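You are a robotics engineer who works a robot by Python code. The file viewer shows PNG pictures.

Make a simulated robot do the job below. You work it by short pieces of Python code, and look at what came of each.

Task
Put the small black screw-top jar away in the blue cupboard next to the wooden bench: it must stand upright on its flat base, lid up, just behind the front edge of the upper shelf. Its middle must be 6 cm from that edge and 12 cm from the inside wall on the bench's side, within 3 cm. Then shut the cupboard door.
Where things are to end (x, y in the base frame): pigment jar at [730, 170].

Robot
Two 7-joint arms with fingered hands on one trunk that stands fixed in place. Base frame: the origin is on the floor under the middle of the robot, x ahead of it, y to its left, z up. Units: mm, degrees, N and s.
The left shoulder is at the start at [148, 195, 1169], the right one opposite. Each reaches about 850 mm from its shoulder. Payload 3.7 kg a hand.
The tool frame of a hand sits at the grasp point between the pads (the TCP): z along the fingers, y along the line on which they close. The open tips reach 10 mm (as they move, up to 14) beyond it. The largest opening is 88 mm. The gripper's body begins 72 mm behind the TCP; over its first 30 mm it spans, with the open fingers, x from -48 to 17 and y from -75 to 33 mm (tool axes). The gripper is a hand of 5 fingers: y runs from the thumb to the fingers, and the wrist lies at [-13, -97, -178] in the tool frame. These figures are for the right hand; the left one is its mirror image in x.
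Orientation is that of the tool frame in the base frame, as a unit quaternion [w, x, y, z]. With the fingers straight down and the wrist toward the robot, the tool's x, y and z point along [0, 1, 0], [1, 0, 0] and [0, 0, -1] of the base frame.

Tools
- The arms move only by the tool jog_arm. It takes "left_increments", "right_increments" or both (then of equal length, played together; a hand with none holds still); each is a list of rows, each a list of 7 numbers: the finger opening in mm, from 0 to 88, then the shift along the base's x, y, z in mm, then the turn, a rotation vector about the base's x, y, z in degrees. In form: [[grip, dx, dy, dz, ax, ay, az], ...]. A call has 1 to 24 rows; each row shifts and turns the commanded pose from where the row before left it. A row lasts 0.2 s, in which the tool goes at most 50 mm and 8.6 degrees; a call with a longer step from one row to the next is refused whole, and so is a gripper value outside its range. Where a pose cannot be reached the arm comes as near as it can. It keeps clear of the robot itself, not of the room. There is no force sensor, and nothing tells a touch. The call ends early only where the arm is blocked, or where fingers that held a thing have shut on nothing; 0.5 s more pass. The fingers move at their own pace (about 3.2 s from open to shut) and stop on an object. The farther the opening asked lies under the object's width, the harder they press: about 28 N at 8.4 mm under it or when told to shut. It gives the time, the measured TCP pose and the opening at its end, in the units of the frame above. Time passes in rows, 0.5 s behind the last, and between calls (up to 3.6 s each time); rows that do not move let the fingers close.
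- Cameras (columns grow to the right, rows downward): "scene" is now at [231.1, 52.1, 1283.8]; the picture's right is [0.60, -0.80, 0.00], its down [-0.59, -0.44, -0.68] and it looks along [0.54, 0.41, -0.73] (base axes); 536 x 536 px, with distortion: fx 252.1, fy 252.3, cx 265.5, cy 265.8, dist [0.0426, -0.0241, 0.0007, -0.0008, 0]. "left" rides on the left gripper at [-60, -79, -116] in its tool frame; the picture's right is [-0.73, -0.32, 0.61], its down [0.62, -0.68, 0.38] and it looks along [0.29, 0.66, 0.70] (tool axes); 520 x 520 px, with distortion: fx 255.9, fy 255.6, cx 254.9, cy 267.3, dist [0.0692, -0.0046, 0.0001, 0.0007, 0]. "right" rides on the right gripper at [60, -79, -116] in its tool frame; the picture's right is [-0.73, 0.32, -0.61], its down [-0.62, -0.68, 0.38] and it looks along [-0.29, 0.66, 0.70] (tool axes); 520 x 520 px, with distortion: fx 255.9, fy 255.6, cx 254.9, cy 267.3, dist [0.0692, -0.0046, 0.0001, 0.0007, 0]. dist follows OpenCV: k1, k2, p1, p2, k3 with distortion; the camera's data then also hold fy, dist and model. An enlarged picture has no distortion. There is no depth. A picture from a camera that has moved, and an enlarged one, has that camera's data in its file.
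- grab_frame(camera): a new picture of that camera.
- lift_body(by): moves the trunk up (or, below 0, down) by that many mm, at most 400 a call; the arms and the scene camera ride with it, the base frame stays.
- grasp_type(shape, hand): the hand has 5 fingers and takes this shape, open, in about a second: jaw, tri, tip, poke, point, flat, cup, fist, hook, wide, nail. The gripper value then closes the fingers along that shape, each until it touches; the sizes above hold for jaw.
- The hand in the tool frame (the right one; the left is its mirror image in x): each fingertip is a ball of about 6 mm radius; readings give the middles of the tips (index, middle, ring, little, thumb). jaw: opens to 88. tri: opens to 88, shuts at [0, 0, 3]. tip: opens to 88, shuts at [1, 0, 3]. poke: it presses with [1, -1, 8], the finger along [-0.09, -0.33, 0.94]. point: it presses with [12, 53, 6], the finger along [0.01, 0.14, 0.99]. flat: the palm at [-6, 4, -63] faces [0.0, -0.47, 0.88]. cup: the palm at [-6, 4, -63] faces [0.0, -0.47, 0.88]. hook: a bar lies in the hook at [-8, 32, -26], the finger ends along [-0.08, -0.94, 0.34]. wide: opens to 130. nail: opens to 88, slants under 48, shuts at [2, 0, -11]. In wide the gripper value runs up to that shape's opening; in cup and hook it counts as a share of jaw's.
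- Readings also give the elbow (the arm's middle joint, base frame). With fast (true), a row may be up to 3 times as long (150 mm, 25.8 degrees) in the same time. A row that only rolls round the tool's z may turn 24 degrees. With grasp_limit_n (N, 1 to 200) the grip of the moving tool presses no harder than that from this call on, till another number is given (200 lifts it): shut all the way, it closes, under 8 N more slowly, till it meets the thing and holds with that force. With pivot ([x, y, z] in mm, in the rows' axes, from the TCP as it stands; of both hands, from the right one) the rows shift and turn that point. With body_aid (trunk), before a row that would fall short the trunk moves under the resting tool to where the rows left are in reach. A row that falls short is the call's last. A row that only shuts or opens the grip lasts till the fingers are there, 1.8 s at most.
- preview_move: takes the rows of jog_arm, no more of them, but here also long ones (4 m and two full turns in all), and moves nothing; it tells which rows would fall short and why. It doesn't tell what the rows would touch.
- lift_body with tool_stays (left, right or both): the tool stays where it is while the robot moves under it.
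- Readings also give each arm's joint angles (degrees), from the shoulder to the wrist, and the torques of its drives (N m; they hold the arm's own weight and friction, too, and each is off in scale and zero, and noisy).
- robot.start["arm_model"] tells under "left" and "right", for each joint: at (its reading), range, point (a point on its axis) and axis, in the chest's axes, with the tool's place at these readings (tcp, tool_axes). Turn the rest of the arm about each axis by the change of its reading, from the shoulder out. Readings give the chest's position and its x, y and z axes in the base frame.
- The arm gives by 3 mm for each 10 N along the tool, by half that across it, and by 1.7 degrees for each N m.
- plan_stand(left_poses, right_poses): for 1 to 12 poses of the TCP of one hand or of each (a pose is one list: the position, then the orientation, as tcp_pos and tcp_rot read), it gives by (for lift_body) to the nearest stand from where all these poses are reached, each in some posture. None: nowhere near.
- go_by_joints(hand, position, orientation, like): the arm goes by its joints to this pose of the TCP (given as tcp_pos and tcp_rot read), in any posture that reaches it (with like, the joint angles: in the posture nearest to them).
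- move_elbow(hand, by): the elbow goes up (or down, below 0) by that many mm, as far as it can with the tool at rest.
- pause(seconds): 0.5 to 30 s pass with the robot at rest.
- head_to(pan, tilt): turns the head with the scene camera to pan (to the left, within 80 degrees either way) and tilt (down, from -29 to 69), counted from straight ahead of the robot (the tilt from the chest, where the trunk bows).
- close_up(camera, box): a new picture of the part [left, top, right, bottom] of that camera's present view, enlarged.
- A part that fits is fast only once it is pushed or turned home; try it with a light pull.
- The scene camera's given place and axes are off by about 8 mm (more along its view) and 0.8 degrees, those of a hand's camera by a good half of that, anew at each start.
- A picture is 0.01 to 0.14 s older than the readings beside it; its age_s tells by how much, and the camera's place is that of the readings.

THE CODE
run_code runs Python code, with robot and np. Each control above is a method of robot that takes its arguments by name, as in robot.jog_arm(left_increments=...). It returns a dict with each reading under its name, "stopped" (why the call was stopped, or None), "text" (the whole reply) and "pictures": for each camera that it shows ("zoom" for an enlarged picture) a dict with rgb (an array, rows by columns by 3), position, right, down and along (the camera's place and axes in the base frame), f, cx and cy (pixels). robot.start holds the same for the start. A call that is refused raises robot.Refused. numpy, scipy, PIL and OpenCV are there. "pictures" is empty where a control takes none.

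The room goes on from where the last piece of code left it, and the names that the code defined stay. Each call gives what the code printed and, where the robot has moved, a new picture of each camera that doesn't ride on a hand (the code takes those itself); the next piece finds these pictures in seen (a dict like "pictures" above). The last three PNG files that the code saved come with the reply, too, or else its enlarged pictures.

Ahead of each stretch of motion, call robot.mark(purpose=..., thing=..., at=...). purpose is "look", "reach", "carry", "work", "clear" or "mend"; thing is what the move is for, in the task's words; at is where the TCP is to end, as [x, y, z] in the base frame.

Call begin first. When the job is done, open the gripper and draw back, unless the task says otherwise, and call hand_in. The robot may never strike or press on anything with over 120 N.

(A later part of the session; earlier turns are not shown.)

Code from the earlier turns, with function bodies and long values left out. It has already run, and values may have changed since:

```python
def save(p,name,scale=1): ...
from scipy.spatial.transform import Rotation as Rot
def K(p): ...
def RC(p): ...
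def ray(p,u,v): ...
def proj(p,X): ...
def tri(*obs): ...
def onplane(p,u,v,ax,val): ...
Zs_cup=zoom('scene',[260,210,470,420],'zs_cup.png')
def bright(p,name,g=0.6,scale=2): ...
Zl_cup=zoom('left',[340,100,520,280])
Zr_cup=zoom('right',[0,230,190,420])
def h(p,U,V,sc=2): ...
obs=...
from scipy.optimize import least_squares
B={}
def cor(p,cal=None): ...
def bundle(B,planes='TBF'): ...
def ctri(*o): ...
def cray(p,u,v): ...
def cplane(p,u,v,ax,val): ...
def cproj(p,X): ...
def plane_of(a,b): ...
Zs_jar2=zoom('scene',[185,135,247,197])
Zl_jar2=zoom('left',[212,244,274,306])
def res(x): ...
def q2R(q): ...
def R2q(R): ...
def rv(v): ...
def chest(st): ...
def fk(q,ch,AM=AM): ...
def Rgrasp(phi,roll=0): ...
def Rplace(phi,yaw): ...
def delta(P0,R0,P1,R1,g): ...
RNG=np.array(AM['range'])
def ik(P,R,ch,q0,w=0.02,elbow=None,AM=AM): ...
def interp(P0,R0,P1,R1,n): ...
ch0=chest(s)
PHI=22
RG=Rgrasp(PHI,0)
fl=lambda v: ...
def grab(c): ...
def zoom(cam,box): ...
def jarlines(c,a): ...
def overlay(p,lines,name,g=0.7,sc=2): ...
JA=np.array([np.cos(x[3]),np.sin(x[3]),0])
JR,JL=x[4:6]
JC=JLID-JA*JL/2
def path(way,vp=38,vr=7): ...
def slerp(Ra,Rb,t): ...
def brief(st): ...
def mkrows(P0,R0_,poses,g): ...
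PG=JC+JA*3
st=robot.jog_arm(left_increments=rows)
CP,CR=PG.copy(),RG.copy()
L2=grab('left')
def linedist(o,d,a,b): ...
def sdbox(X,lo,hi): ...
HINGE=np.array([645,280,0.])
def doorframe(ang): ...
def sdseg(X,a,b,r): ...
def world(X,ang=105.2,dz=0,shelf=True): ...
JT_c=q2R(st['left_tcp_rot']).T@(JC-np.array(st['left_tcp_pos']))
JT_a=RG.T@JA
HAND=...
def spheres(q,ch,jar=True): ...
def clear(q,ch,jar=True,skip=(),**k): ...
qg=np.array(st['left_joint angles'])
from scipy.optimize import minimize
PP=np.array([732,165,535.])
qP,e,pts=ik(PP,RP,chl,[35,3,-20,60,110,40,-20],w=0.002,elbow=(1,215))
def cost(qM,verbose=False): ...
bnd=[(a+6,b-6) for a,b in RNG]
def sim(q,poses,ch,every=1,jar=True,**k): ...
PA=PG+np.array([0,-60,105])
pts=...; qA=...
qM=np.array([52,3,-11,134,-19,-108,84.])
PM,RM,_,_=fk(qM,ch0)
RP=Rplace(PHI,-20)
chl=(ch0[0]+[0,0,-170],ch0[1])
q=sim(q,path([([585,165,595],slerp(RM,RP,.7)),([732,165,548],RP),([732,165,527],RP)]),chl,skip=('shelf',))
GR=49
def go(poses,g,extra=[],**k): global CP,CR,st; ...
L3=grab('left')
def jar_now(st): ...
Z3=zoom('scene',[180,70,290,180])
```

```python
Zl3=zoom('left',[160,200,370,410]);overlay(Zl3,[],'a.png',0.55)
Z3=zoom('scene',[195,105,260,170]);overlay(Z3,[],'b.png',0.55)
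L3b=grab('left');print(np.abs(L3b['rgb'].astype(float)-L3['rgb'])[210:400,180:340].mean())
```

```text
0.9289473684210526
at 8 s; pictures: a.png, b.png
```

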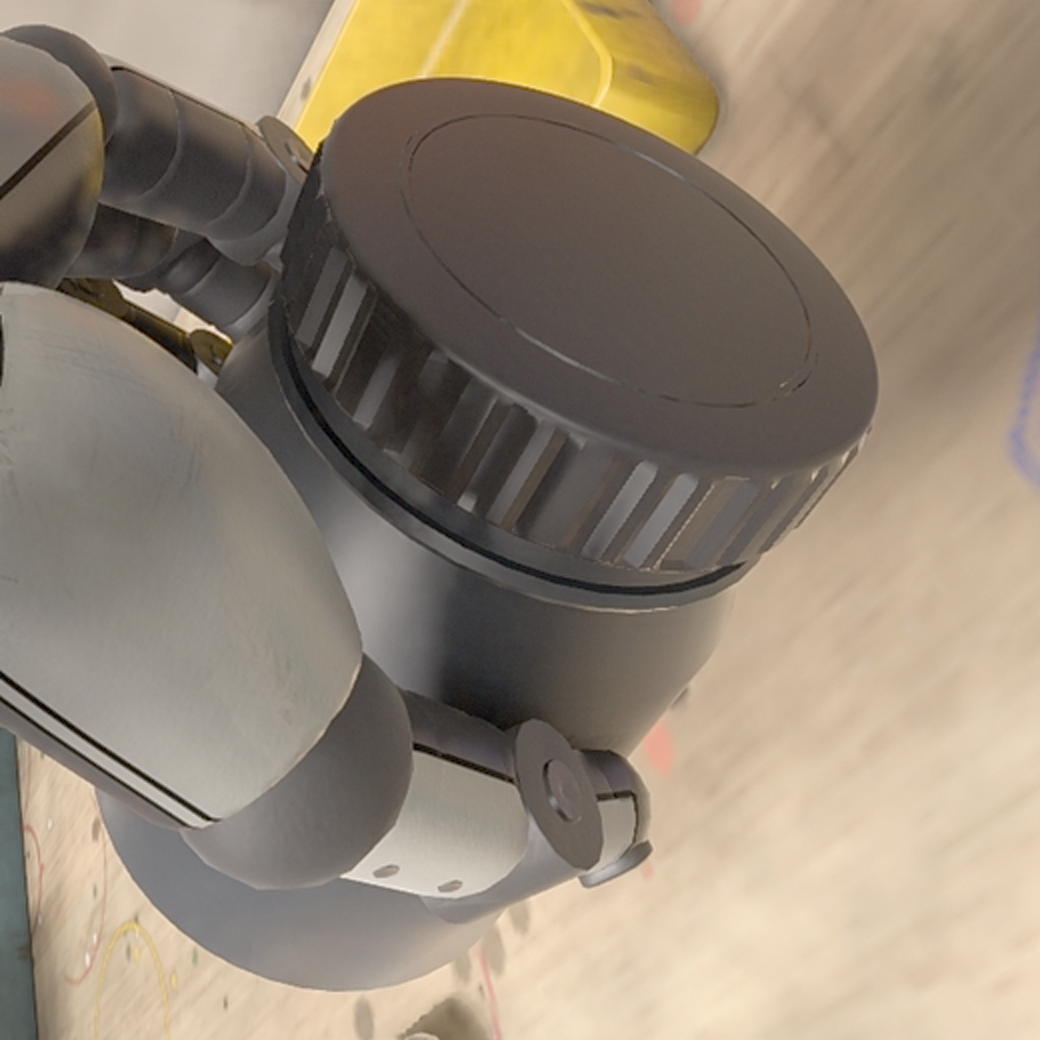

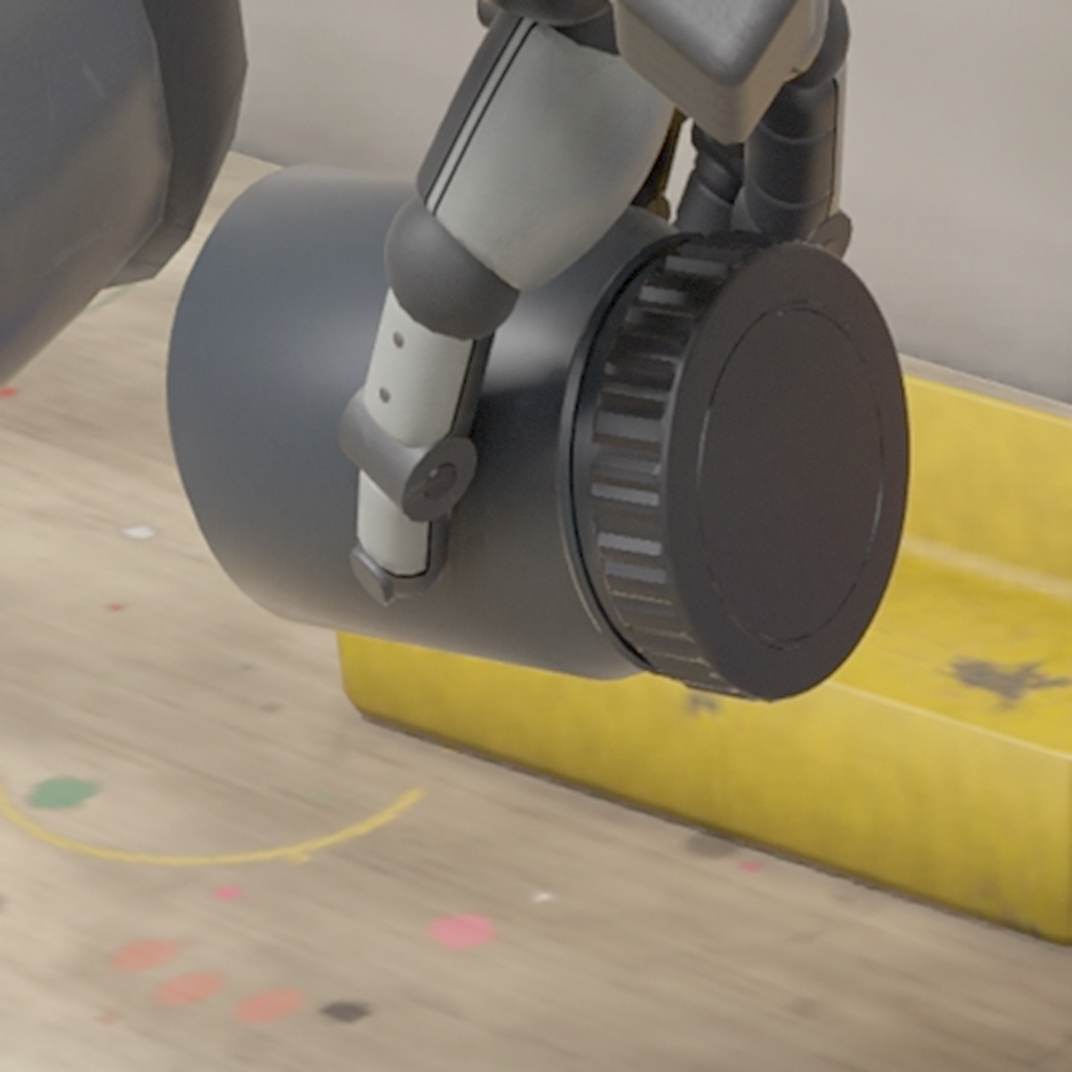

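```python
def circ(c,a,r,n=2000):
    u=np.cross(a,[0.3,0.5,0.8]);u/=np.linalg.norm(u);v=np.cross(a,u);th=np.linspace(0,2*np.pi,n)
    return c+r*(np.outer(np.cos(th),u)+np.outer(np.sin(th),v))
def fitjar(ring,side,base,c0,a0,fix=None):
    ring=[cray(*o) for o in ring];side=[cray(*o) for o in side];base=[cray(*o) for o in base]
    def cd(p,d,c,a,r):
        t=(c-p)@a/(d@a);X=p+t*d;sg=np.sign(np.linalg.norm(X-c)-r)
        P=circ(c,a,r);i=np.argmin(np.linalg.norm(np.cross(P-p,d),axis=1));tan=np.cross(a,P[i]-c);n=np.cross(tan,d);n/=np.linalg.norm(n)
        return sg*abs((P[i]-p)@n)
    def f(x):
        c=x[:3];a=x[3:6]/np.linalg.norm(x[3:6]);Rr,R,L=x[6:9]
        r=[np.linalg.norm(x[3:6])-1]
        r+=[cd(p,d,c,a,Rr)*2 for p,d in ring]
        for p,d in side:
            n=np.cross(d,a);n/=np.linalg.norm(n);r.append(abs((c-p)@n)-R)
        r+=[cd(p,d,c-a*L,a,R) for p,d in base]
        if fix is not None: r+=list((x[6:9]-fix)*10)
        return r
    so=least_squares(f,np.r_[c0+a0*JL/2,a0,21,31.5,92]);x=so.x
    print('fit',x[6:].round(2),np.round(so.fun,1))
    return x[:3],x[3:6]/np.linalg.norm(x[3:6]),x[6:]
ringL=[(405,185),(430,131),(505,116),(600,135),(700,185),(775,257),(812,340),(790,388),(720,405),(630,387),(540,345),(450,275)]
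baseL=[(103,820),(150,900),(240,967),(340,991),(430,972)]
sideL=[(690,683),(640,744),(490,926)]
ring=[h(Zl3,*q) for q in ringL]+[h(Z3,*q) for q in [(797,305),(850,340),(883,450),(868,565),(782,645),(722,590),(699,470),(725,360)]]
sd=[h(Zl3,*q) for q in sideL]+[h(Z3,*q) for q in [(330,168),(410,180),(330,628),(450,652),(580,676)]]
bs=[h(Zl3,*q) for q in baseL]+[h(Z3,*q) for q in [(167,400),(185,285),(235,203),(183,505),(235,588)]]
c0,a0=jar_now(st)
c,a,dims=fitjar(ring,sd,bs,c0,a0)
Rn=q2R(st['left_tcp_rot']);Pn=np.array(st['left_tcp_pos'])
print(c,a,'tool',Rn.T@(c-Pn),Rn.T@a,np.degrees(np.arccos(a@a0)))
```

```text
fit [22.55 32.16 96.23] [ 0.   1.   1.6  1.   1.1  1.2  0.  -0.6 -0.8 -0.7 -0.7 -0.4  0.4 -1.2
 -2.4 -1.6 -0.3  1.   0.4  0.8  0.9 -0.  -0.  -0.2 -0.1 -0.4 -0.3  0.
  0.1  1.2  0.8  0.4  0.2 -0.  -0.2 -0.6 -1.   0.2 -0.1]
[ 725.29991704  495.15976083 1039.50769909] [ 0.06449078 -0.99342188  0.09462511] tool [-41.40293093   3.46081141 -20.42770035] [-0.88732765  0.00297797 -0.46112989] 5.478265070502167
at 8 s; pictures: none, as the robot has not moved
```

```python
st3=st
JT_a=Rn.T@a;JT_c=Rn.T@(c-a*JL/2-Pn)
qA=np.array(st['left_joint angles'])
qM=np.array([55,1,-12,135,-19,-109,84.])
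cost(qM,True)
PM,RM,_,_=fk(qM,chest(st));RM=Rot.from_matrix(RM).as_matrix()
robot.mark(purpose='carry',thing='black screw-top jar',at=[732,165,530])
st=robot.go_by_joints(hand='left',position=fl(PM),orientation=R2q(RM),like=fl(qM));brief(st)
CP,CR=PM.copy(),RM.copy()
L4=grab('left');overlay(L4,jarlines(*jar_now(st)),'a.png');st4=st
R4=grab('right');overlay(R4,jarlines(*jar_now(st)),'b.png')
```

```text
[ 737.  477. 1032.] [ 0.08 -0.99  0.13] [ 358.  433. 1066.] (75.36, 'bottle', 13)
[ 747.  416. 1031.] [ 0.11 -0.98  0.19] [ 371.  412. 1046.] (60.28, 'bottle', 13)
[ 750.  358. 1034.] [ 0.14 -0.95  0.27] [ 380.  388. 1026.] (67.28, 'bottle', 14)
[ 746.  306. 1041.] [ 0.16 -0.91  0.37] [ 386.  364. 1007.] (72.5, 'bench', 4)
[ 737.  259. 1052.] [ 0.18 -0.85  0.49] [390. 338. 988.] (54.94, 'bench', 4)
[ 722.  221. 1066.] [ 0.19 -0.75  0.63] [390. 310. 970.] (47.07, 'bench', 4)
[ 703.  191. 1082.] [ 0.19 -0.62  0.76] [388. 282. 953.] (43.23, 'door', 4)
[ 680.  170. 1098.] [ 0.17 -0.44  0.88] [383. 253. 939.] (50.2, 'rhand', 19)
[ 654.  159. 1114.] [ 0.13 -0.23  0.97] [376. 224. 926.] (47.55, 'rhand', 19)
[ 626.  158. 1127.] [0.07 0.01 1.  ] [366. 195. 916.] (64.78, 'rhand', 19)
stopped None
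time_s 11.3
left_tcp_pos [626.3, 157.8, 1127.0]
left_tcp_rot [0.48, 0.183, 0.849, -0.126]
left_gripper_width 53.1
left_fingertips [[-4.4, 34.7, 3.4], [8.7, 35.5, 2.8], [22.3, 34.8, 0.3], [35.0, 30.7, -10.0], [0.4, -33.3, 2.1]]
left_joint angles [96.5, 50.2, -66.8, 135.0, 26.7, -103.9, 151.8]
left_joint torques [16.2, 1.73, 7.28, -0.6, -0.89, 0.42, 0.38]
left_elbow [378.2, 434.8, 1129.0]
right_tcp_pos [598.6, -0.9, 1241.3]
chest position [129.4, 0.1, 1174.7]
chest axes [[0.944, 0.0, -0.33], [0.0, 1.0, -0.0001], [0.33, 0.0001, 0.944]]
trunk travel left (down, up) [-190.0, 225.0]
at 11 s; pictures: scene, a.png, b.png
```

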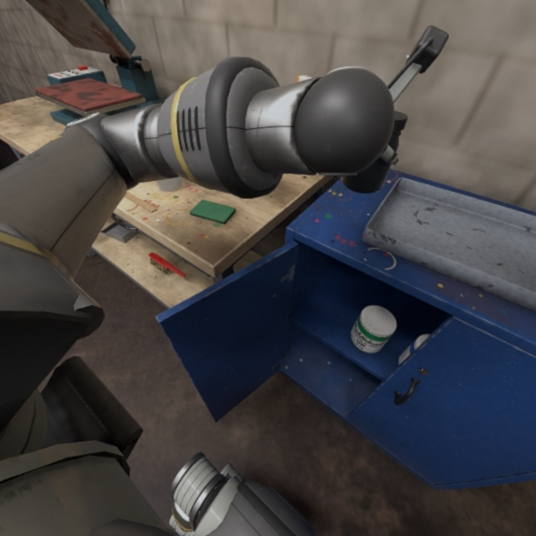

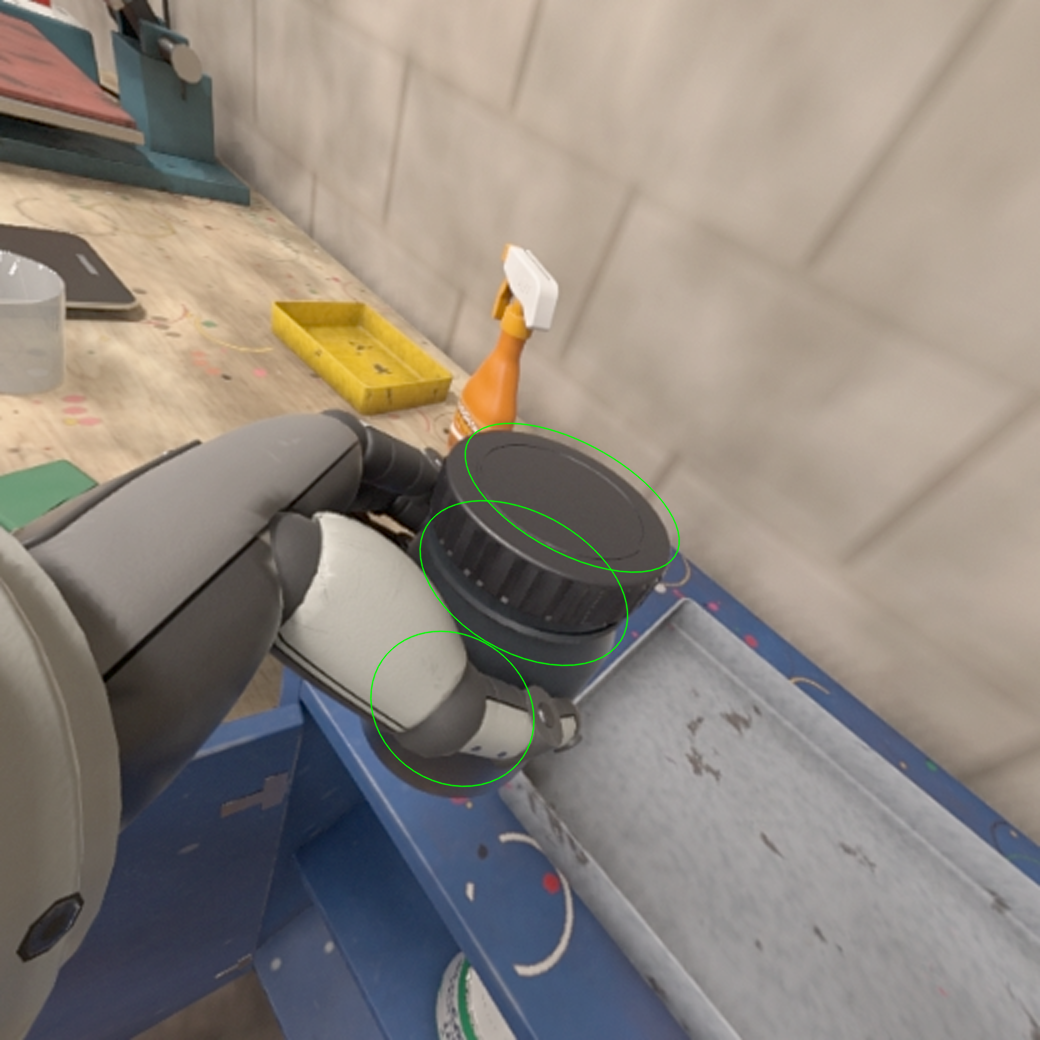

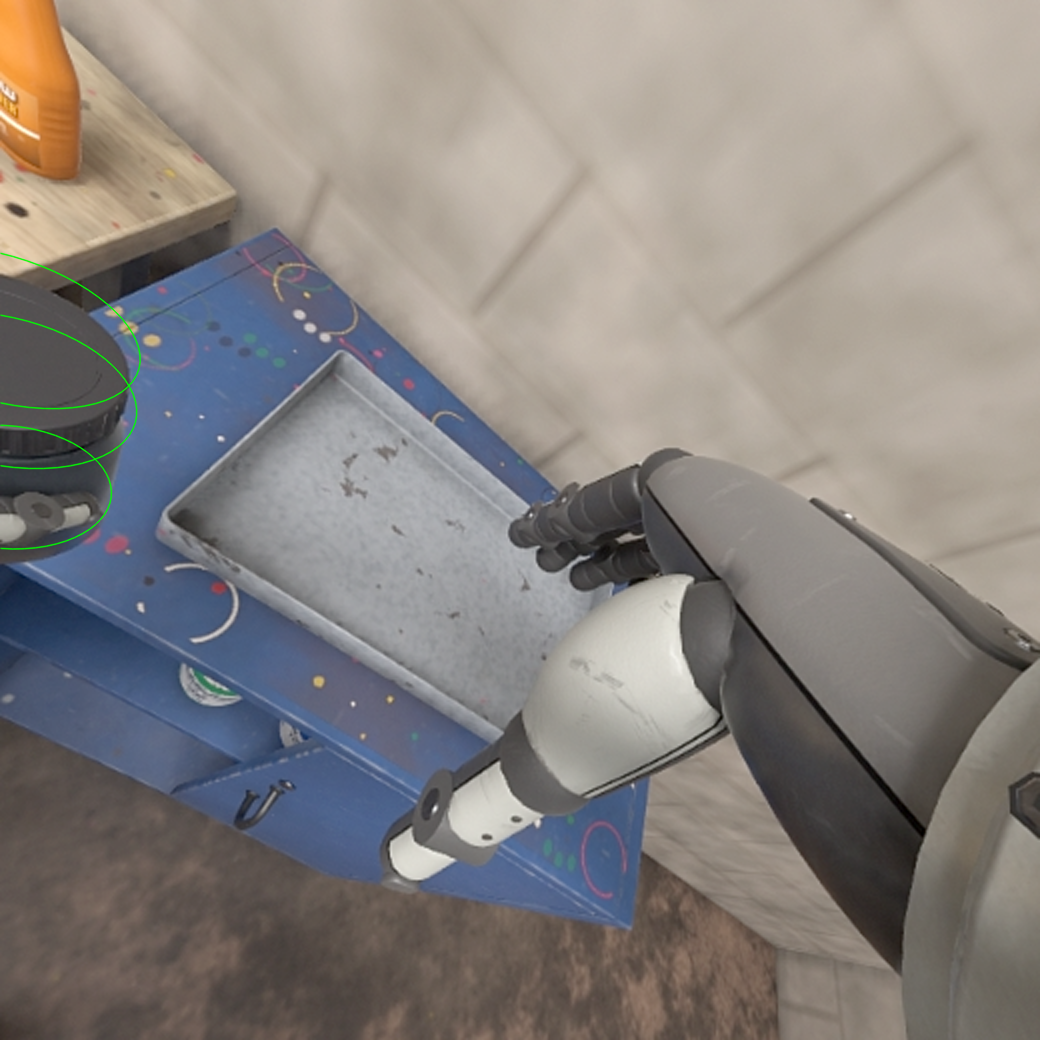

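```python
q=np.array(st['left_joint angles']);ch=chest(st)
for ey in [420,390,360,330,300,270,240,210]:
    q,e,pts=ik(CP,CR,ch,q,w=0.002,elbow=(1,ey));print(q.round(),round(e,1),pts[3].round(),clear(q,ch))
Zl4=zoom('left',[100,330,290,520]);overlay(Zl4,[],'a.png',0.6)
Zl4b=zoom('left',[160,200,370,410]);overlay(Zl4b,[],'b.png',0.55)
Zr4=zoom('right',[0,125,170,295]);overlay(Zr4,[],'c.png',0.55)
```

```text
[  87.   47.  -56.  135.   22. -107.  145.] 0.0 [ 383.  420. 1090.] (64.56, 'rhand', 19)
[  75.   39.  -42.  135.   14. -111.  133.] 0.0 [ 385.  390. 1036.] (64.56, 'rhand', 19)
[  69.   33.  -34.  135.    8. -113.  123.] 0.0 [ 385.  360. 1000.] (64.56, 'rhand', 19)
[  65.   26.  -28.  135.    2. -114.  115.] 0.0 [383. 330. 973.] (47.76, 'bench', 4)
[  61.   20.  -24.  135.   -3. -113.  107.] 0.0 [381. 300. 952.] (35.55, 'door', 4)
[  59.   15.  -20.  135.   -8. -113.  100.] 0.0 [378. 270. 937.] (38.9, 'door', 4)
[  57.    9.  -17.  135.  -13. -112.   93.] 0.0 [374. 240. 926.] (55.76, 'door', 4)
[  56.    4.  -13.  135.  -17. -110.   87.] 0.0 [369. 210. 918.] (64.56, 'rhand', 19)
at 11 s; pictures: a.png, b.png, c.png
```

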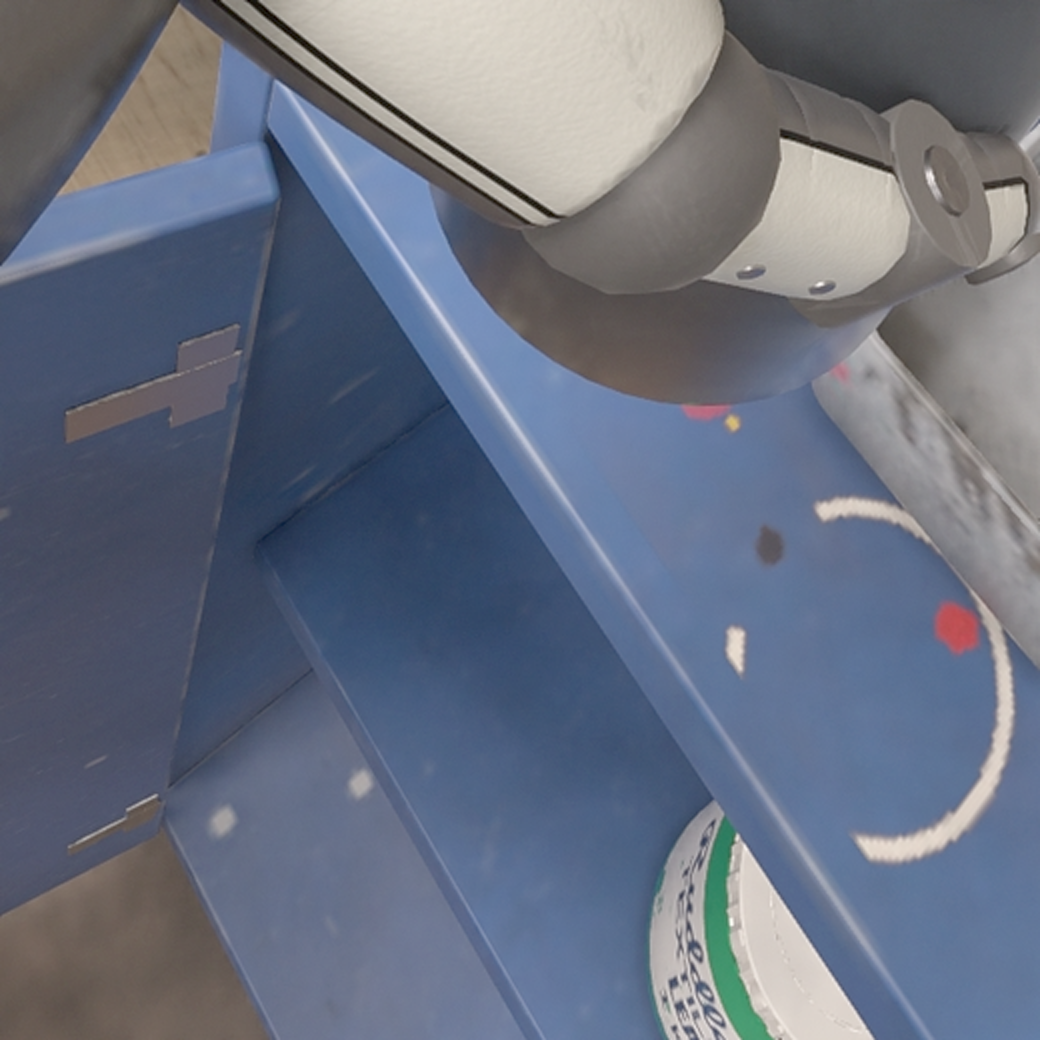

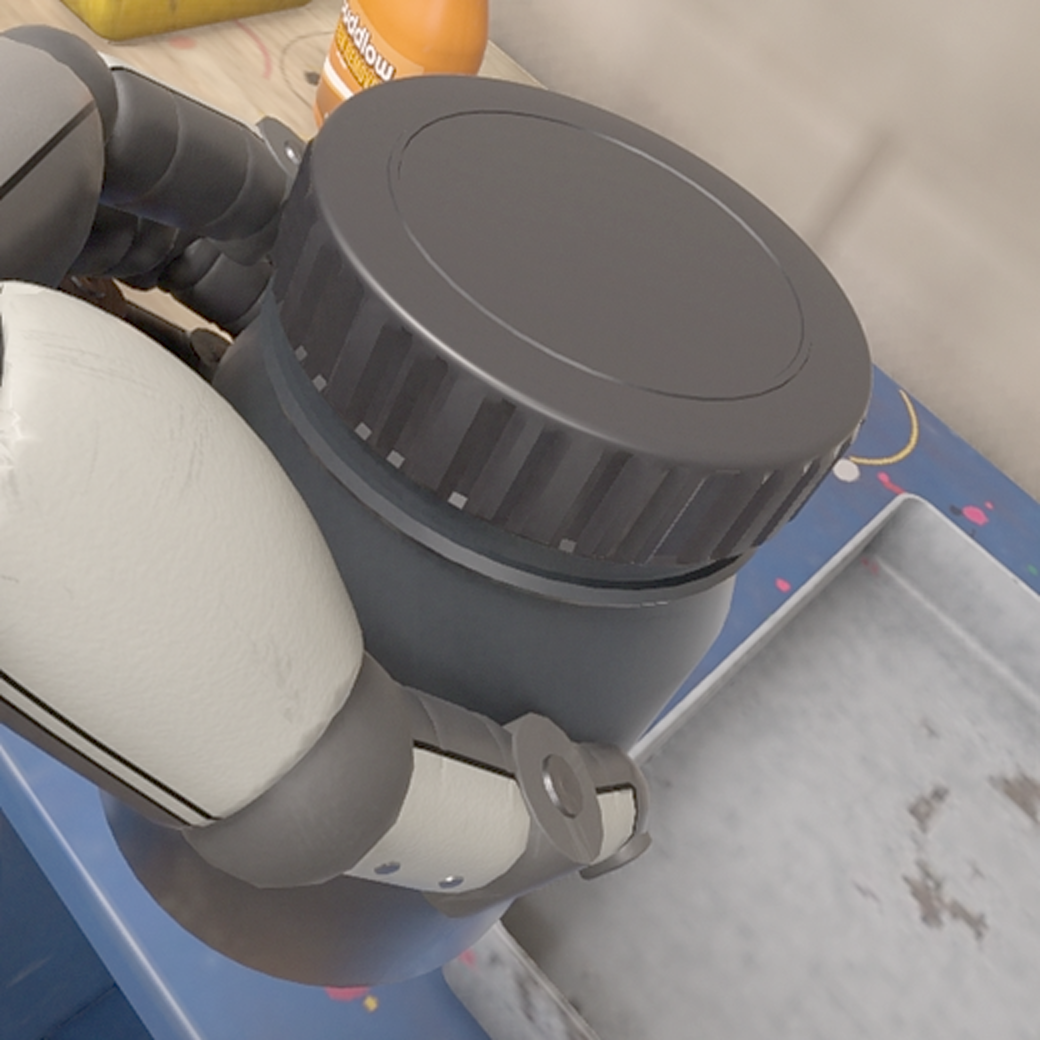

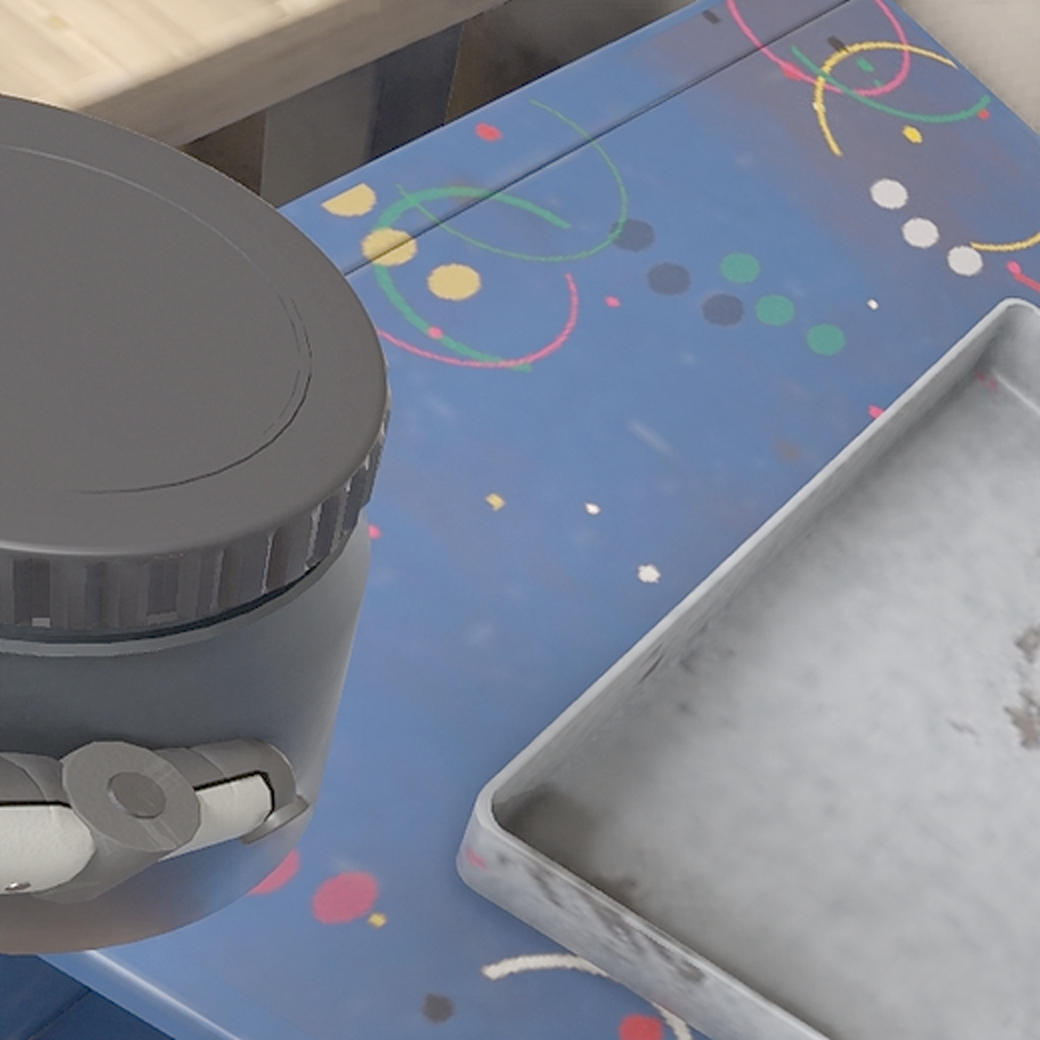

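```python
B['X_th4']=[h(Zl4b,562,785),h(Zr4,137,795)]
B['X_sc4']=[h(Zl4b,450,881),h(Zr4,17,886)]
B['X_th3']=[h(Zl3,562,790),h(Z3,437,481)]
B['X_s31']=[h(Zl3,386,871),h(Z3,398,339)]
B['X_s32']=[h(Zl3,450,886),h(Z3,384,395)]
B['T_red']=obs['red']+[h(Zl4,957,628)];B['T_blk']=obs['blk']+[h(Zl4,770,545)]
B['T_w3'].append(h(Zl4b,845,469))
B['F_w1']=obs['w1']+[h(Zl4,222,822)];B['F_w2']=obs['w2']+[h(Zl4,360,784)]
B['B_bp1']+= [h(L3,753,948),h(L4,76,399)];B['B_bp2']+=[h(L3,793,953),h(L4,75,411)];B['B_bp3']+=[h(L4,88,422)]
B['B_blk'].append(h(L3,809,156));B['B_red'].append(h(L3,740,220));B['B_blk2']+=[h(L3,604,302),h(L2,517,102)]
CAL,XP=bundle(B);print({c:v.round(2) for c,v in CAL.items()})
for k in ['top_inner_corner','top_under_corner','door_hinge_in','rdoor_top','lock','tub_top']: print(k,*ctri(*obs[k]))
pl=[plane_of(h(Zs_cup,152,549),h(Zs_cup,638,860)),plane_of(h(Zl_cup,541,950),h(Zl_cup,1039,613)),plane_of(h(Zr_cup,0,458),h(Zr_cup,645,823)),plane_of(h(Zl4,262,552),h(Zl4,541,1039))]
for y in [280,170,0]:
    A=np.array([[n[0],n[2]] for n,d in pl]);b=np.array([d-n[1]*y for n,d in pl])
    x,rr,_,_=np.linalg.lstsq(A,b,rcond=None);print(y,x,A@x-b)
print('shelf corner',ctri(h(Zl4,257,542),h(Zs_cup,148,546)))
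ringL=[(394,180),(420,127),(505,112),(600,136),(700,189),(775,268),(806,335),(785,383),(720,399),(630,385),(530,340),(440,267)]
baseL=[(103,815),(150,896),(240,963),(340,986),(430,971)]
sideL=[(690,677),(645,737),(490,926)]
ring=[h(Zl4b,*q) for q in ringL]+[h(Zr4,*q) for q in [(20,149),(130,178),(240,246),(305,355),(275,437),(190,480),(90,492)]]
sd=[h(Zl4b,*q) for q in sideL]+[h(Zr4,*q) for q in [(361,615),(340,700),(316,795)]]
bs=[h(Zl4b,*q) for q in baseL]+[h(Zr4,*q) for q in [(270,872),(190,926),(90,950),(10,953)]]
c0,a0=jar_now(st)
c,a,dims=fitjar(ring,sd,bs,c0,a0)
Rn=q2R(st['left_tcp_rot']);Pn=np.array(st['left_tcp_pos'])
print(c,a,'tool',Rn.T@(c-Pn),Rn.T@a,np.degrees(np.arccos(a@a0)))
lid,_=ctri(h(Zs_jar2,761,606),h(Zl_jar2,740,320));sol=least_squares(res,np.r_[lid,-1.5,32,95,30]);print('on bench',sol.x.round(2))
```

```text
cost 44.23636845409667 433 z [897.64986168 897.67158885  64.34112986] [1.3 1.2 6.3 1.5 0.8 1.4 1.5 0.8 1.4]
{'scene': array([-6.48, -3.77,  6.85, -0.41,  0.57, -0.6 ]), 'left': array([ 2.47,  3.8 , -2.92,  0.31,  0.22, -0.55]), 'right': array([ 1.75, -6.93,  2.41,  0.07,  0.22,  0.37])}
top_inner_corner [650.2 281.4 896.8] [0.5, 0.5]
top_under_corner [650.7 280.9 872.5] [0.2, 0.2]
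door_hinge_in [642.1 263.4 870.2] [0.2, 0.2]
rdoor_top [648.6 -69.  872.9] [0.2, 0.2]
lock [ 647.7 -109.4  664.8] [0.1, 0.1]
tub_top [759.6  22.  615.6] [0.3, 0.3]
280 [680.56565423 477.49775501] [ 0.43557101 -0.65967508  0.10209364  0.1298304 ]
170 [680.33721729 477.64067295] [ 0.17007729 -0.24390003  0.1499655  -0.07278558]
0 [679.98417839 477.86154614] [-0.24023118  0.3986614   0.22394928 -0.38591935]
shelf corner (array([680.8, 280.5, 478.4]), [0.6, 0.6])
fit [22.36 32.28 92.42] [ 0.  -0.  -0.1  0.1  0.   0.2 -0.8  0.1  0.5 -0.  -0.  -0.1 -0.1 -0.1
  0.6  0.1 -0.5 -0.1 -0.1  0.2  0.1  0.3 -0.1 -0.1 -0.1 -0.2 -0.3 -0.2
 -0.1 -0.1  0.2 -0.1  0.4  0.1  0. ]
[ 627.86092101  161.80955104 1169.85708892] [0.06782638 0.01895367 0.99751709] tool [-36.86285108   2.64824373 -22.12148414] [-0.88698638  0.00819572 -0.46172286] 0.3015145927516819
on bench [724.37 555.2  929.03  -1.51  31.65  96.71  29.78]
at 11 s; pictures: none, as the robot has not moved
```

```python
JL=96.7;JT_a=Rn.T@a;JT_c=Rn.T@(c-a*JL/2-Pn);print(JT_c,JT_a)
qn=np.array(st['left_joint angles']);ch=chest(st)
qM2=np.array([54,3,-15,132,-20,-90,86.])
PM2,RM2,pts,_=fk(qM2,ch);RM2=Rot.from_matrix(RM2).as_matrix();print(PM2.round(),(RM2@JT_a).round(2),RM2[:,2].round(2),pts[3].round(),pts[5].round())
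q=qM2
for ey in [210,240,270,300,330,360,400,430]:
    q,e,pts=ik(PM2,RM2,ch,q,w=0.002,elbow=(1,ey));print(q.round(),round(e,1),pts[3].round(),clear(q,ch),min(clear(qn+(q-qn)*t,ch) for t in np.linspace(0,1,15)))
def Rup(yaw):
    # jar axis straight up, tool z heading = yaw
    a=JT_a/np.linalg.norm(JT_a);f=np.array([0,0,1.])-a*a[2];f/=np.linalg.norm(f)
    T=np.c_[f,np.cross(a,f),a];F=np.array([np.cos(np.radians(yaw)),np.sin(np.radians(yaw)),0]);U=np.array([0,0,1.])
    return np.c_[F,np.cross(U,F),U]@T.T
RP=Rup(-20)
Rd=slerp(RM2,RP,.3)
way=[(PM2,RM2),([572,150,960],RM2),([570,140,820],slerp(RM2,RP,.15)),([590,140,770],Rd)]
q=sim(qM2,path(way),ch)
chl=(ch0[0]+[0,0,-160],ch0[1])
q=sim(q,path([([590,140,610],Rd),([733,163,550],RP),([733,163,530],RP)]),chl,skip=('shelf',))
```

```text
[6.02294015 2.2519805  0.20281621] [-0.88698638  0.00819572 -0.46172286]
[ 657.  141. 1163.] [-0.19 -0.07  0.98] [ 0.85 -0.4  -0.33] [362. 205. 911.] [ 457.  131. 1195.]
[ 54.   4. -16. 132. -20. -90.  87.] 0.0 [363. 210. 912.] (45.97, 'rhand', 19) (8.01, 'rhand', 22)
[ 56.   9. -19. 132. -17. -92.  93.] 0.0 [368. 240. 921.] (45.97, 'rhand', 19) (19.11, 'rhand', 19)
[ 58.  15. -22. 132. -15. -94.  99.] 0.0 [373. 270. 933.] (36.74, 'door', 4) (23.97, 'rhand', 19)
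[ 61.  21. -27. 132. -12. -96. 105.] 0.0 [378. 300. 949.] (33.08, 'door', 4) (29.4, 'rhand', 19)
[ 64.  27. -32. 132.  -8. -97. 113.] 0.0 [382. 330. 971.] (45.97, 'rhand', 19) (35.21, 'rhand', 19)
[ 70.  33. -38. 132.  -4. -98. 121.] 0.0 [ 386.  360. 1001.] (45.97, 'rhand', 19) (41.17, 'rhand', 19)
[ 81.  42. -52. 132.   3. -98. 135.] 0.0 [ 389.  400. 1060.] (45.98, 'rhand', 19) (45.98, 'rhand', 19)
[107.  50. -82. 132.  12. -95. 155.] 0.0 [ 386.  430. 1162.] (45.98, 'rhand', 19) (45.98, 'rhand', 19)
[ 643.  142. 1130.] [ 47.   4. -16. 135. -21. -86.  88.] 0.0 [327. 212. 887.] (67.56, 'rhand', 19)
[ 628.  144. 1096.] [ 39.   6. -17. 137. -23. -82.  91.] 0.0 [289. 221. 866.] (82.36, 'door', 4)
[ 614.  145. 1062.] [ 32.   7. -17. 139. -25. -76.  94.] 0.0 [248. 230. 851.] (86.49, 'door', 4)
[ 600.  147. 1028.] [ 24.   9. -18. 139. -28. -70.  97.] 0.0 [206. 238. 842.] (68.81, 'top', 21)
[586. 148. 994.] [ 17.  10. -18. 139. -32. -64. 101.] 0.0 [165. 244. 838.] (46.4, 'top', 21)
[572. 150. 960.] [ 10.  11. -18. 137. -36. -57. 106.] 0.0 [126. 247. 839.] (35.93, 'top', 21)
[572. 148. 925.] [  7.  10. -18. 133. -40. -51. 111.] 0.0 [107. 241. 840.] (28.65, 'top', 21)
[571. 145. 890.] [  4.   8. -17. 128. -45. -45. 116.] 0.0 [ 92. 233. 841.] (29.93, 'top', 21)
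[570. 142. 855.] [  3.   6. -16. 122. -50. -40. 121.] 0.0 [ 81. 221. 842.] (37.52, 'top', 22)
[570. 140. 820.] [  1.   4. -15. 117. -57. -35. 127.] 0.0 [ 74. 208. 843.] (45.61, 'top', 22)
[580. 140. 795.] [  3.   2. -14. 111. -60. -32. 131.] 0.0 [ 82. 198. 841.] (50.64, 'top', 22)
[590. 140. 770.] [  5.   0. -13. 105. -64. -30. 135.] 0.0 [ 92. 189. 839.] (60.78, 'door', 14)
[619. 145. 598.] [ 10.  -0. -12.  99. -62. -31. 135.] 0.0 [122. 187. 676.] (49.65, 'door', 14)
[647. 149. 586.] [ 15.  -1. -11.  93. -61. -31. 135.] 0.0 [152. 183. 675.] (38.76, 'door', 14)
[676. 154. 574.] [ 20.  -2. -10.  86. -60. -32. 135.] 0.0 [183. 179. 677.] (34.66, 'door', 12)
[704. 158. 562.] [ 26.  -3.  -9.  78. -60. -31. 137.] 0.0 [215. 176. 682.] (30.91, 'door', 12)
[733. 163. 550.] [ 32.  -3.  -8.  69. -62. -31. 140.] 0.0 [249. 173. 691.] (37.96, 'tub', 17)
[733. 163. 530.] [ 33.  -3.  -8.  64. -68. -29. 148.] 0.0 [255. 173. 693.] (37.96, 'tub', 17)
at 11 s; pictures: none, as the robot has not moved
```

```python
robot.mark(purpose='carry',thing='black screw-top jar',at=[733,163,532])
st=robot.move_elbow(hand='left',by=-207);brief(st);print(st['text'][:300])
```

```text
stopped None
time_s 13.3
left_tcp_pos [625.9, 158.1, 1127.0]
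left_tcp_rot [0.479, 0.185, 0.849, -0.126]
left_gripper_width 53.1
left_fingertips [[-4.4, 34.7, 3.4], [8.7, 35.5, 2.8], [22.3, 34.8, 0.3], [35.0, 30.7, -10.0], [0.4, -33.3, 2.1]]
left_joint angles [56.8, 9.0, -16.2, 134.9, -12.8, -111.3, 92.9]
left_joint torques [15.76, 1.55, 1.89, 1.87, -0.42, 1.16, 0.48]
left_elbow [370.6, 238.0, 924.6]
right_tcp_pos [598.2, -0.5, 1241.6]
chest position [128.4, 0.3, 1175.6]
chest axes [[0.9449, -0.0001, -0.3273], [0.0, 1.0, -0.0003], [0.3273, 0.0003, 0.9449]]
trunk travel left (down, up) [-190.0, 225.0]
time_s: 13.3
left_tcp_pos: [625.9, 158.1, 1127.0]
left_tcp_rot: [0.479, 0.185, 0.849, -0.126]
left_gripper_width: 53.1
left_shape: jaw
left_fingertips: [[-4.4, 34.7, 3.4], [8.7, 35.5, 2.8], [22.3, 34.8, 0.3], [35.0, 30.7, -10.0], [0.4, -33.3, 2.1]]
left_joint angles: [56.8, 9.0, -16.2, 134.9, -12.8,
at 13 s; pictures: scene
```

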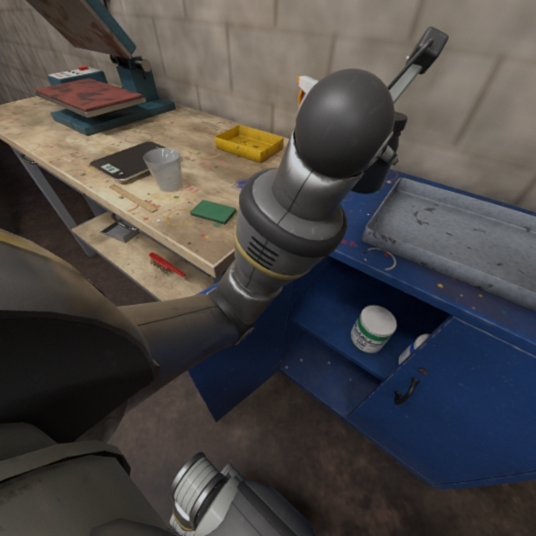

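```python
ch=chest(st)
way=[(CP,CR),([585,148,1010],slerp(CR,RP,.3)),([572,142,940],slerp(CR,RP,.5)),([574,140,820],slerp(CR,RP,.8)),([590,140,770],RP)]
poses=path(way,vp=42)
q=sim(np.array(st['left_joint angles']),poses,ch)
print(robot.preview_move(left_increments=mkrows(CP,CR,poses,GR))['text'])
q=sim(q,path([([590,140,610],RP),([733,163,550],RP),([733,163,530],RP)]),chl,skip=('shelf',))
```

```text
[ 612.  155. 1088.] [  49.   10.  -19.  138.  -16. -107.   96.] 0.0 [334. 246. 897.] (49.51, 'door', 4)
[ 599.  151. 1049.] [  40.   12.  -21.  140.  -20. -101.  100.] 0.0 [292. 254. 874.] (49.49, 'door', 4)
[ 585.  148. 1010.] [ 32.  14. -24. 141. -24. -95. 104.] 0.0 [248. 264. 858.] (56.37, 'door', 4)
[578. 145. 975.] [ 26.  15. -26. 139. -28. -89. 109.] 0.0 [214. 271. 850.] (43.49, 'top', 21)
[572. 142. 940.] [ 21.  17. -27. 137. -32. -83. 114.] 0.0 [184. 276. 847.] (35.65, 'top', 21)
[573. 141. 900.] [ 17.  17. -28. 132. -36. -76. 120.] 0.0 [161. 281. 846.] (33.61, 'top', 21)
[573. 141. 860.] [ 14.  18. -29. 126. -40. -70. 127.] 0.0 [145. 282. 846.] (31.89, 'top', 22)
[574. 140. 820.] [ 12.  17. -30. 119. -45. -65. 133.] 0.0 [135. 280. 846.] (39.56, 'top', 22)
[582. 140. 795.] [ 13.  16. -30. 114. -48. -61. 137.] 0.0 [137. 275. 845.] (47.38, 'top', 22)
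[590. 140. 770.] [ 14.  15. -30. 108. -51. -58. 142.] 0.0 [141. 269. 843.] (61.49, 'top', 22)
every row is in reach
left fingertips at the last pose, as now bent (base frame): [[607.0, 171.0, 773.0], [601.0, 174.0, 761.0], [592.0, 176.0, 750.0], [577.0, 178.0, 744.0], [580.0, 108.0, 769.0]]
[619. 145. 598.] [ 18.  15. -30. 102. -50. -56. 143.] 0.0 [165. 265. 682.] (53.19, 'door', 14)
[647. 149. 586.] [ 22.  14. -29.  95. -49. -53. 145.] 0.0 [189. 259. 683.] (41.26, 'door', 14)
[676. 154. 574.] [ 26.  12. -29.  87. -50. -50. 147.] 0.0 [214. 253. 686.] (36.6, 'door', 12)
[704. 158. 562.] [ 31.  11. -29.  79. -51. -47. 149.] 0.0 [240. 245. 691.] (31.69, 'door', 12)
[733. 163. 550.] [ 36.  10. -29.  69. -53. -43. 153.] 0.0 [268. 236. 700.] (37.96, 'tub', 17)
[733. 163. 530.] [ 37.   9. -29.  64. -57. -41. 159.] 0.0 [273. 231. 701.] (37.96, 'tub', 17)
at 13 s; pictures: scene
```

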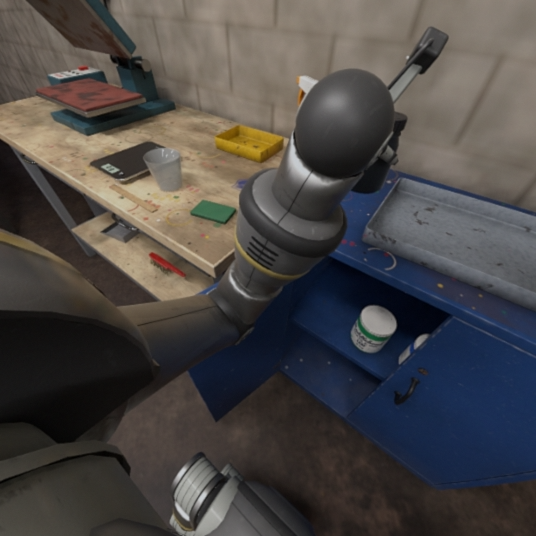

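```python
robot.mark(purpose='carry',thing='black screw-top jar',at=[733,163,532])
go(poses,GR)
L5=grab('left');overlay(L5,jarlines(*jar_now(st)),'a.png');st5=st
print(clear(np.array(st['left_joint angles']),chest(st)))
print(robot.plan_stand(left_poses=[[733,163,530]+R2q(RP),[590,140,610]+R2q(RP)])['text'])
```

```text
stopped None
time_s 15.8
left_tcp_pos [589.0, 137.9, 770.1]
left_tcp_rot [0.512, 0.155, 0.841, -0.086]
left_gripper_width 53.1
left_fingertips [[-4.4, 34.7, 3.4], [8.7, 35.5, 2.8], [22.3, 34.8, 0.3], [35.0, 30.7, -10.0], [0.4, -33.3, 2.1]]
left_joint angles [13.7, 15.8, -30.8, 108.1, -51.0, -58.9, 142.0]
left_joint torques [7.7, 2.01, 2.21, 6.37, -0.68, 0.53, 0.39]
left_elbow [141.7, 272.9, 844.2]
right_tcp_pos [598.1, -1.1, 1241.8]
chest position [128.9, -0.0, 1175.0]
chest axes [[0.9444, 0.0, -0.3289], [0.0, 1.0, 0.0], [0.3289, 0.0, 0.9444]]
trunk travel left (down, up) [-190.0, 225.0]
(60.93, 'top', 22)
by: -100.0
at 16 s; pictures: scene, a.png
```

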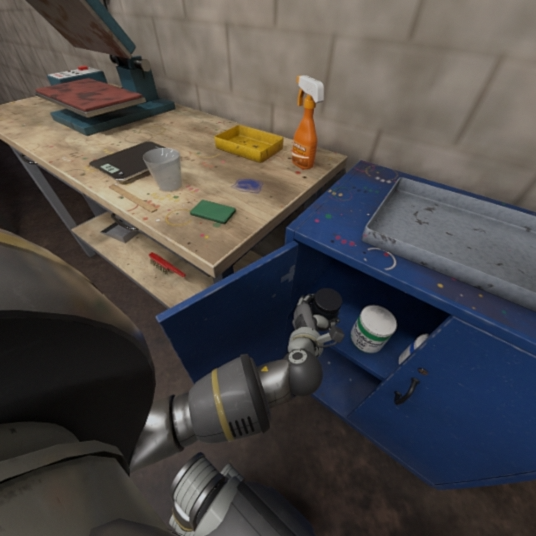

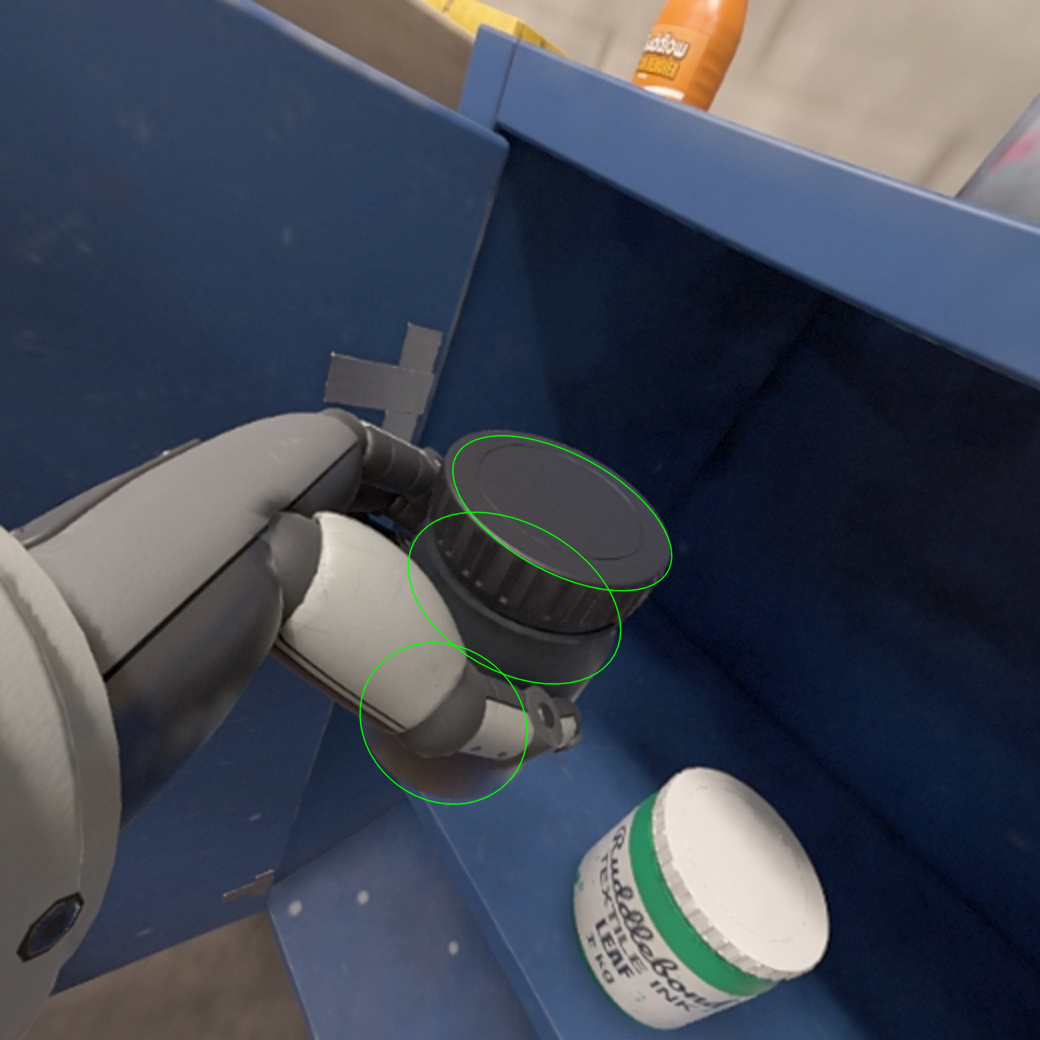

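```python
Zs5=zoom('scene',[280,265,370,355])
robot.mark(purpose='carry',thing='black screw-top jar',at=[733,163,532])
st=robot.lift_body(by=-160);brief(st);st6=st
L6=grab('left');overlay(L6,jarlines(*jar_now(st))+[np.linspace([678,281,478],[678,-50,478],20),np.linspace([678,281,478],[1000,281,478],20)],'a.png',0.5)
S6=grab('scene');overlay(S6,jarlines(*jar_now(st))+[np.linspace([678,281,478],[678,-50,478],20)],'b.png',0.6)
```

```text
stopped None
time_s 17.8
left_tcp_pos [589.4, 139.6, 658.8]
left_tcp_rot [0.512, 0.155, 0.841, -0.086]
left_gripper_width 53.1
left_fingertips [[-4.4, 34.7, 3.4], [8.7, 35.5, 2.8], [22.3, 34.8, 0.3], [35.0, 30.7, -10.0], [0.4, -33.3, 2.1]]
left_joint angles [19.1, 16.4, -29.6, 120.9, -59.4, -58.2, 142.9]
left_joint torques [4.31, 1.24, 1.17, 6.14, -0.69, 0.68, 0.48]
left_elbow [146.3, 275.6, 736.2]
right_tcp_pos [596.8, -1.3, 1131.5]
chest position [227.2, 0.4, 1059.0]
chest axes [[0.7551, 0.0, -0.6556], [0.0, 1.0, 0.0], [0.6556, 0.0, 0.7551]]
trunk travel left (down, up) [-76.0, 340.0]
at 18 s; pictures: scene, a.png, b.png
```

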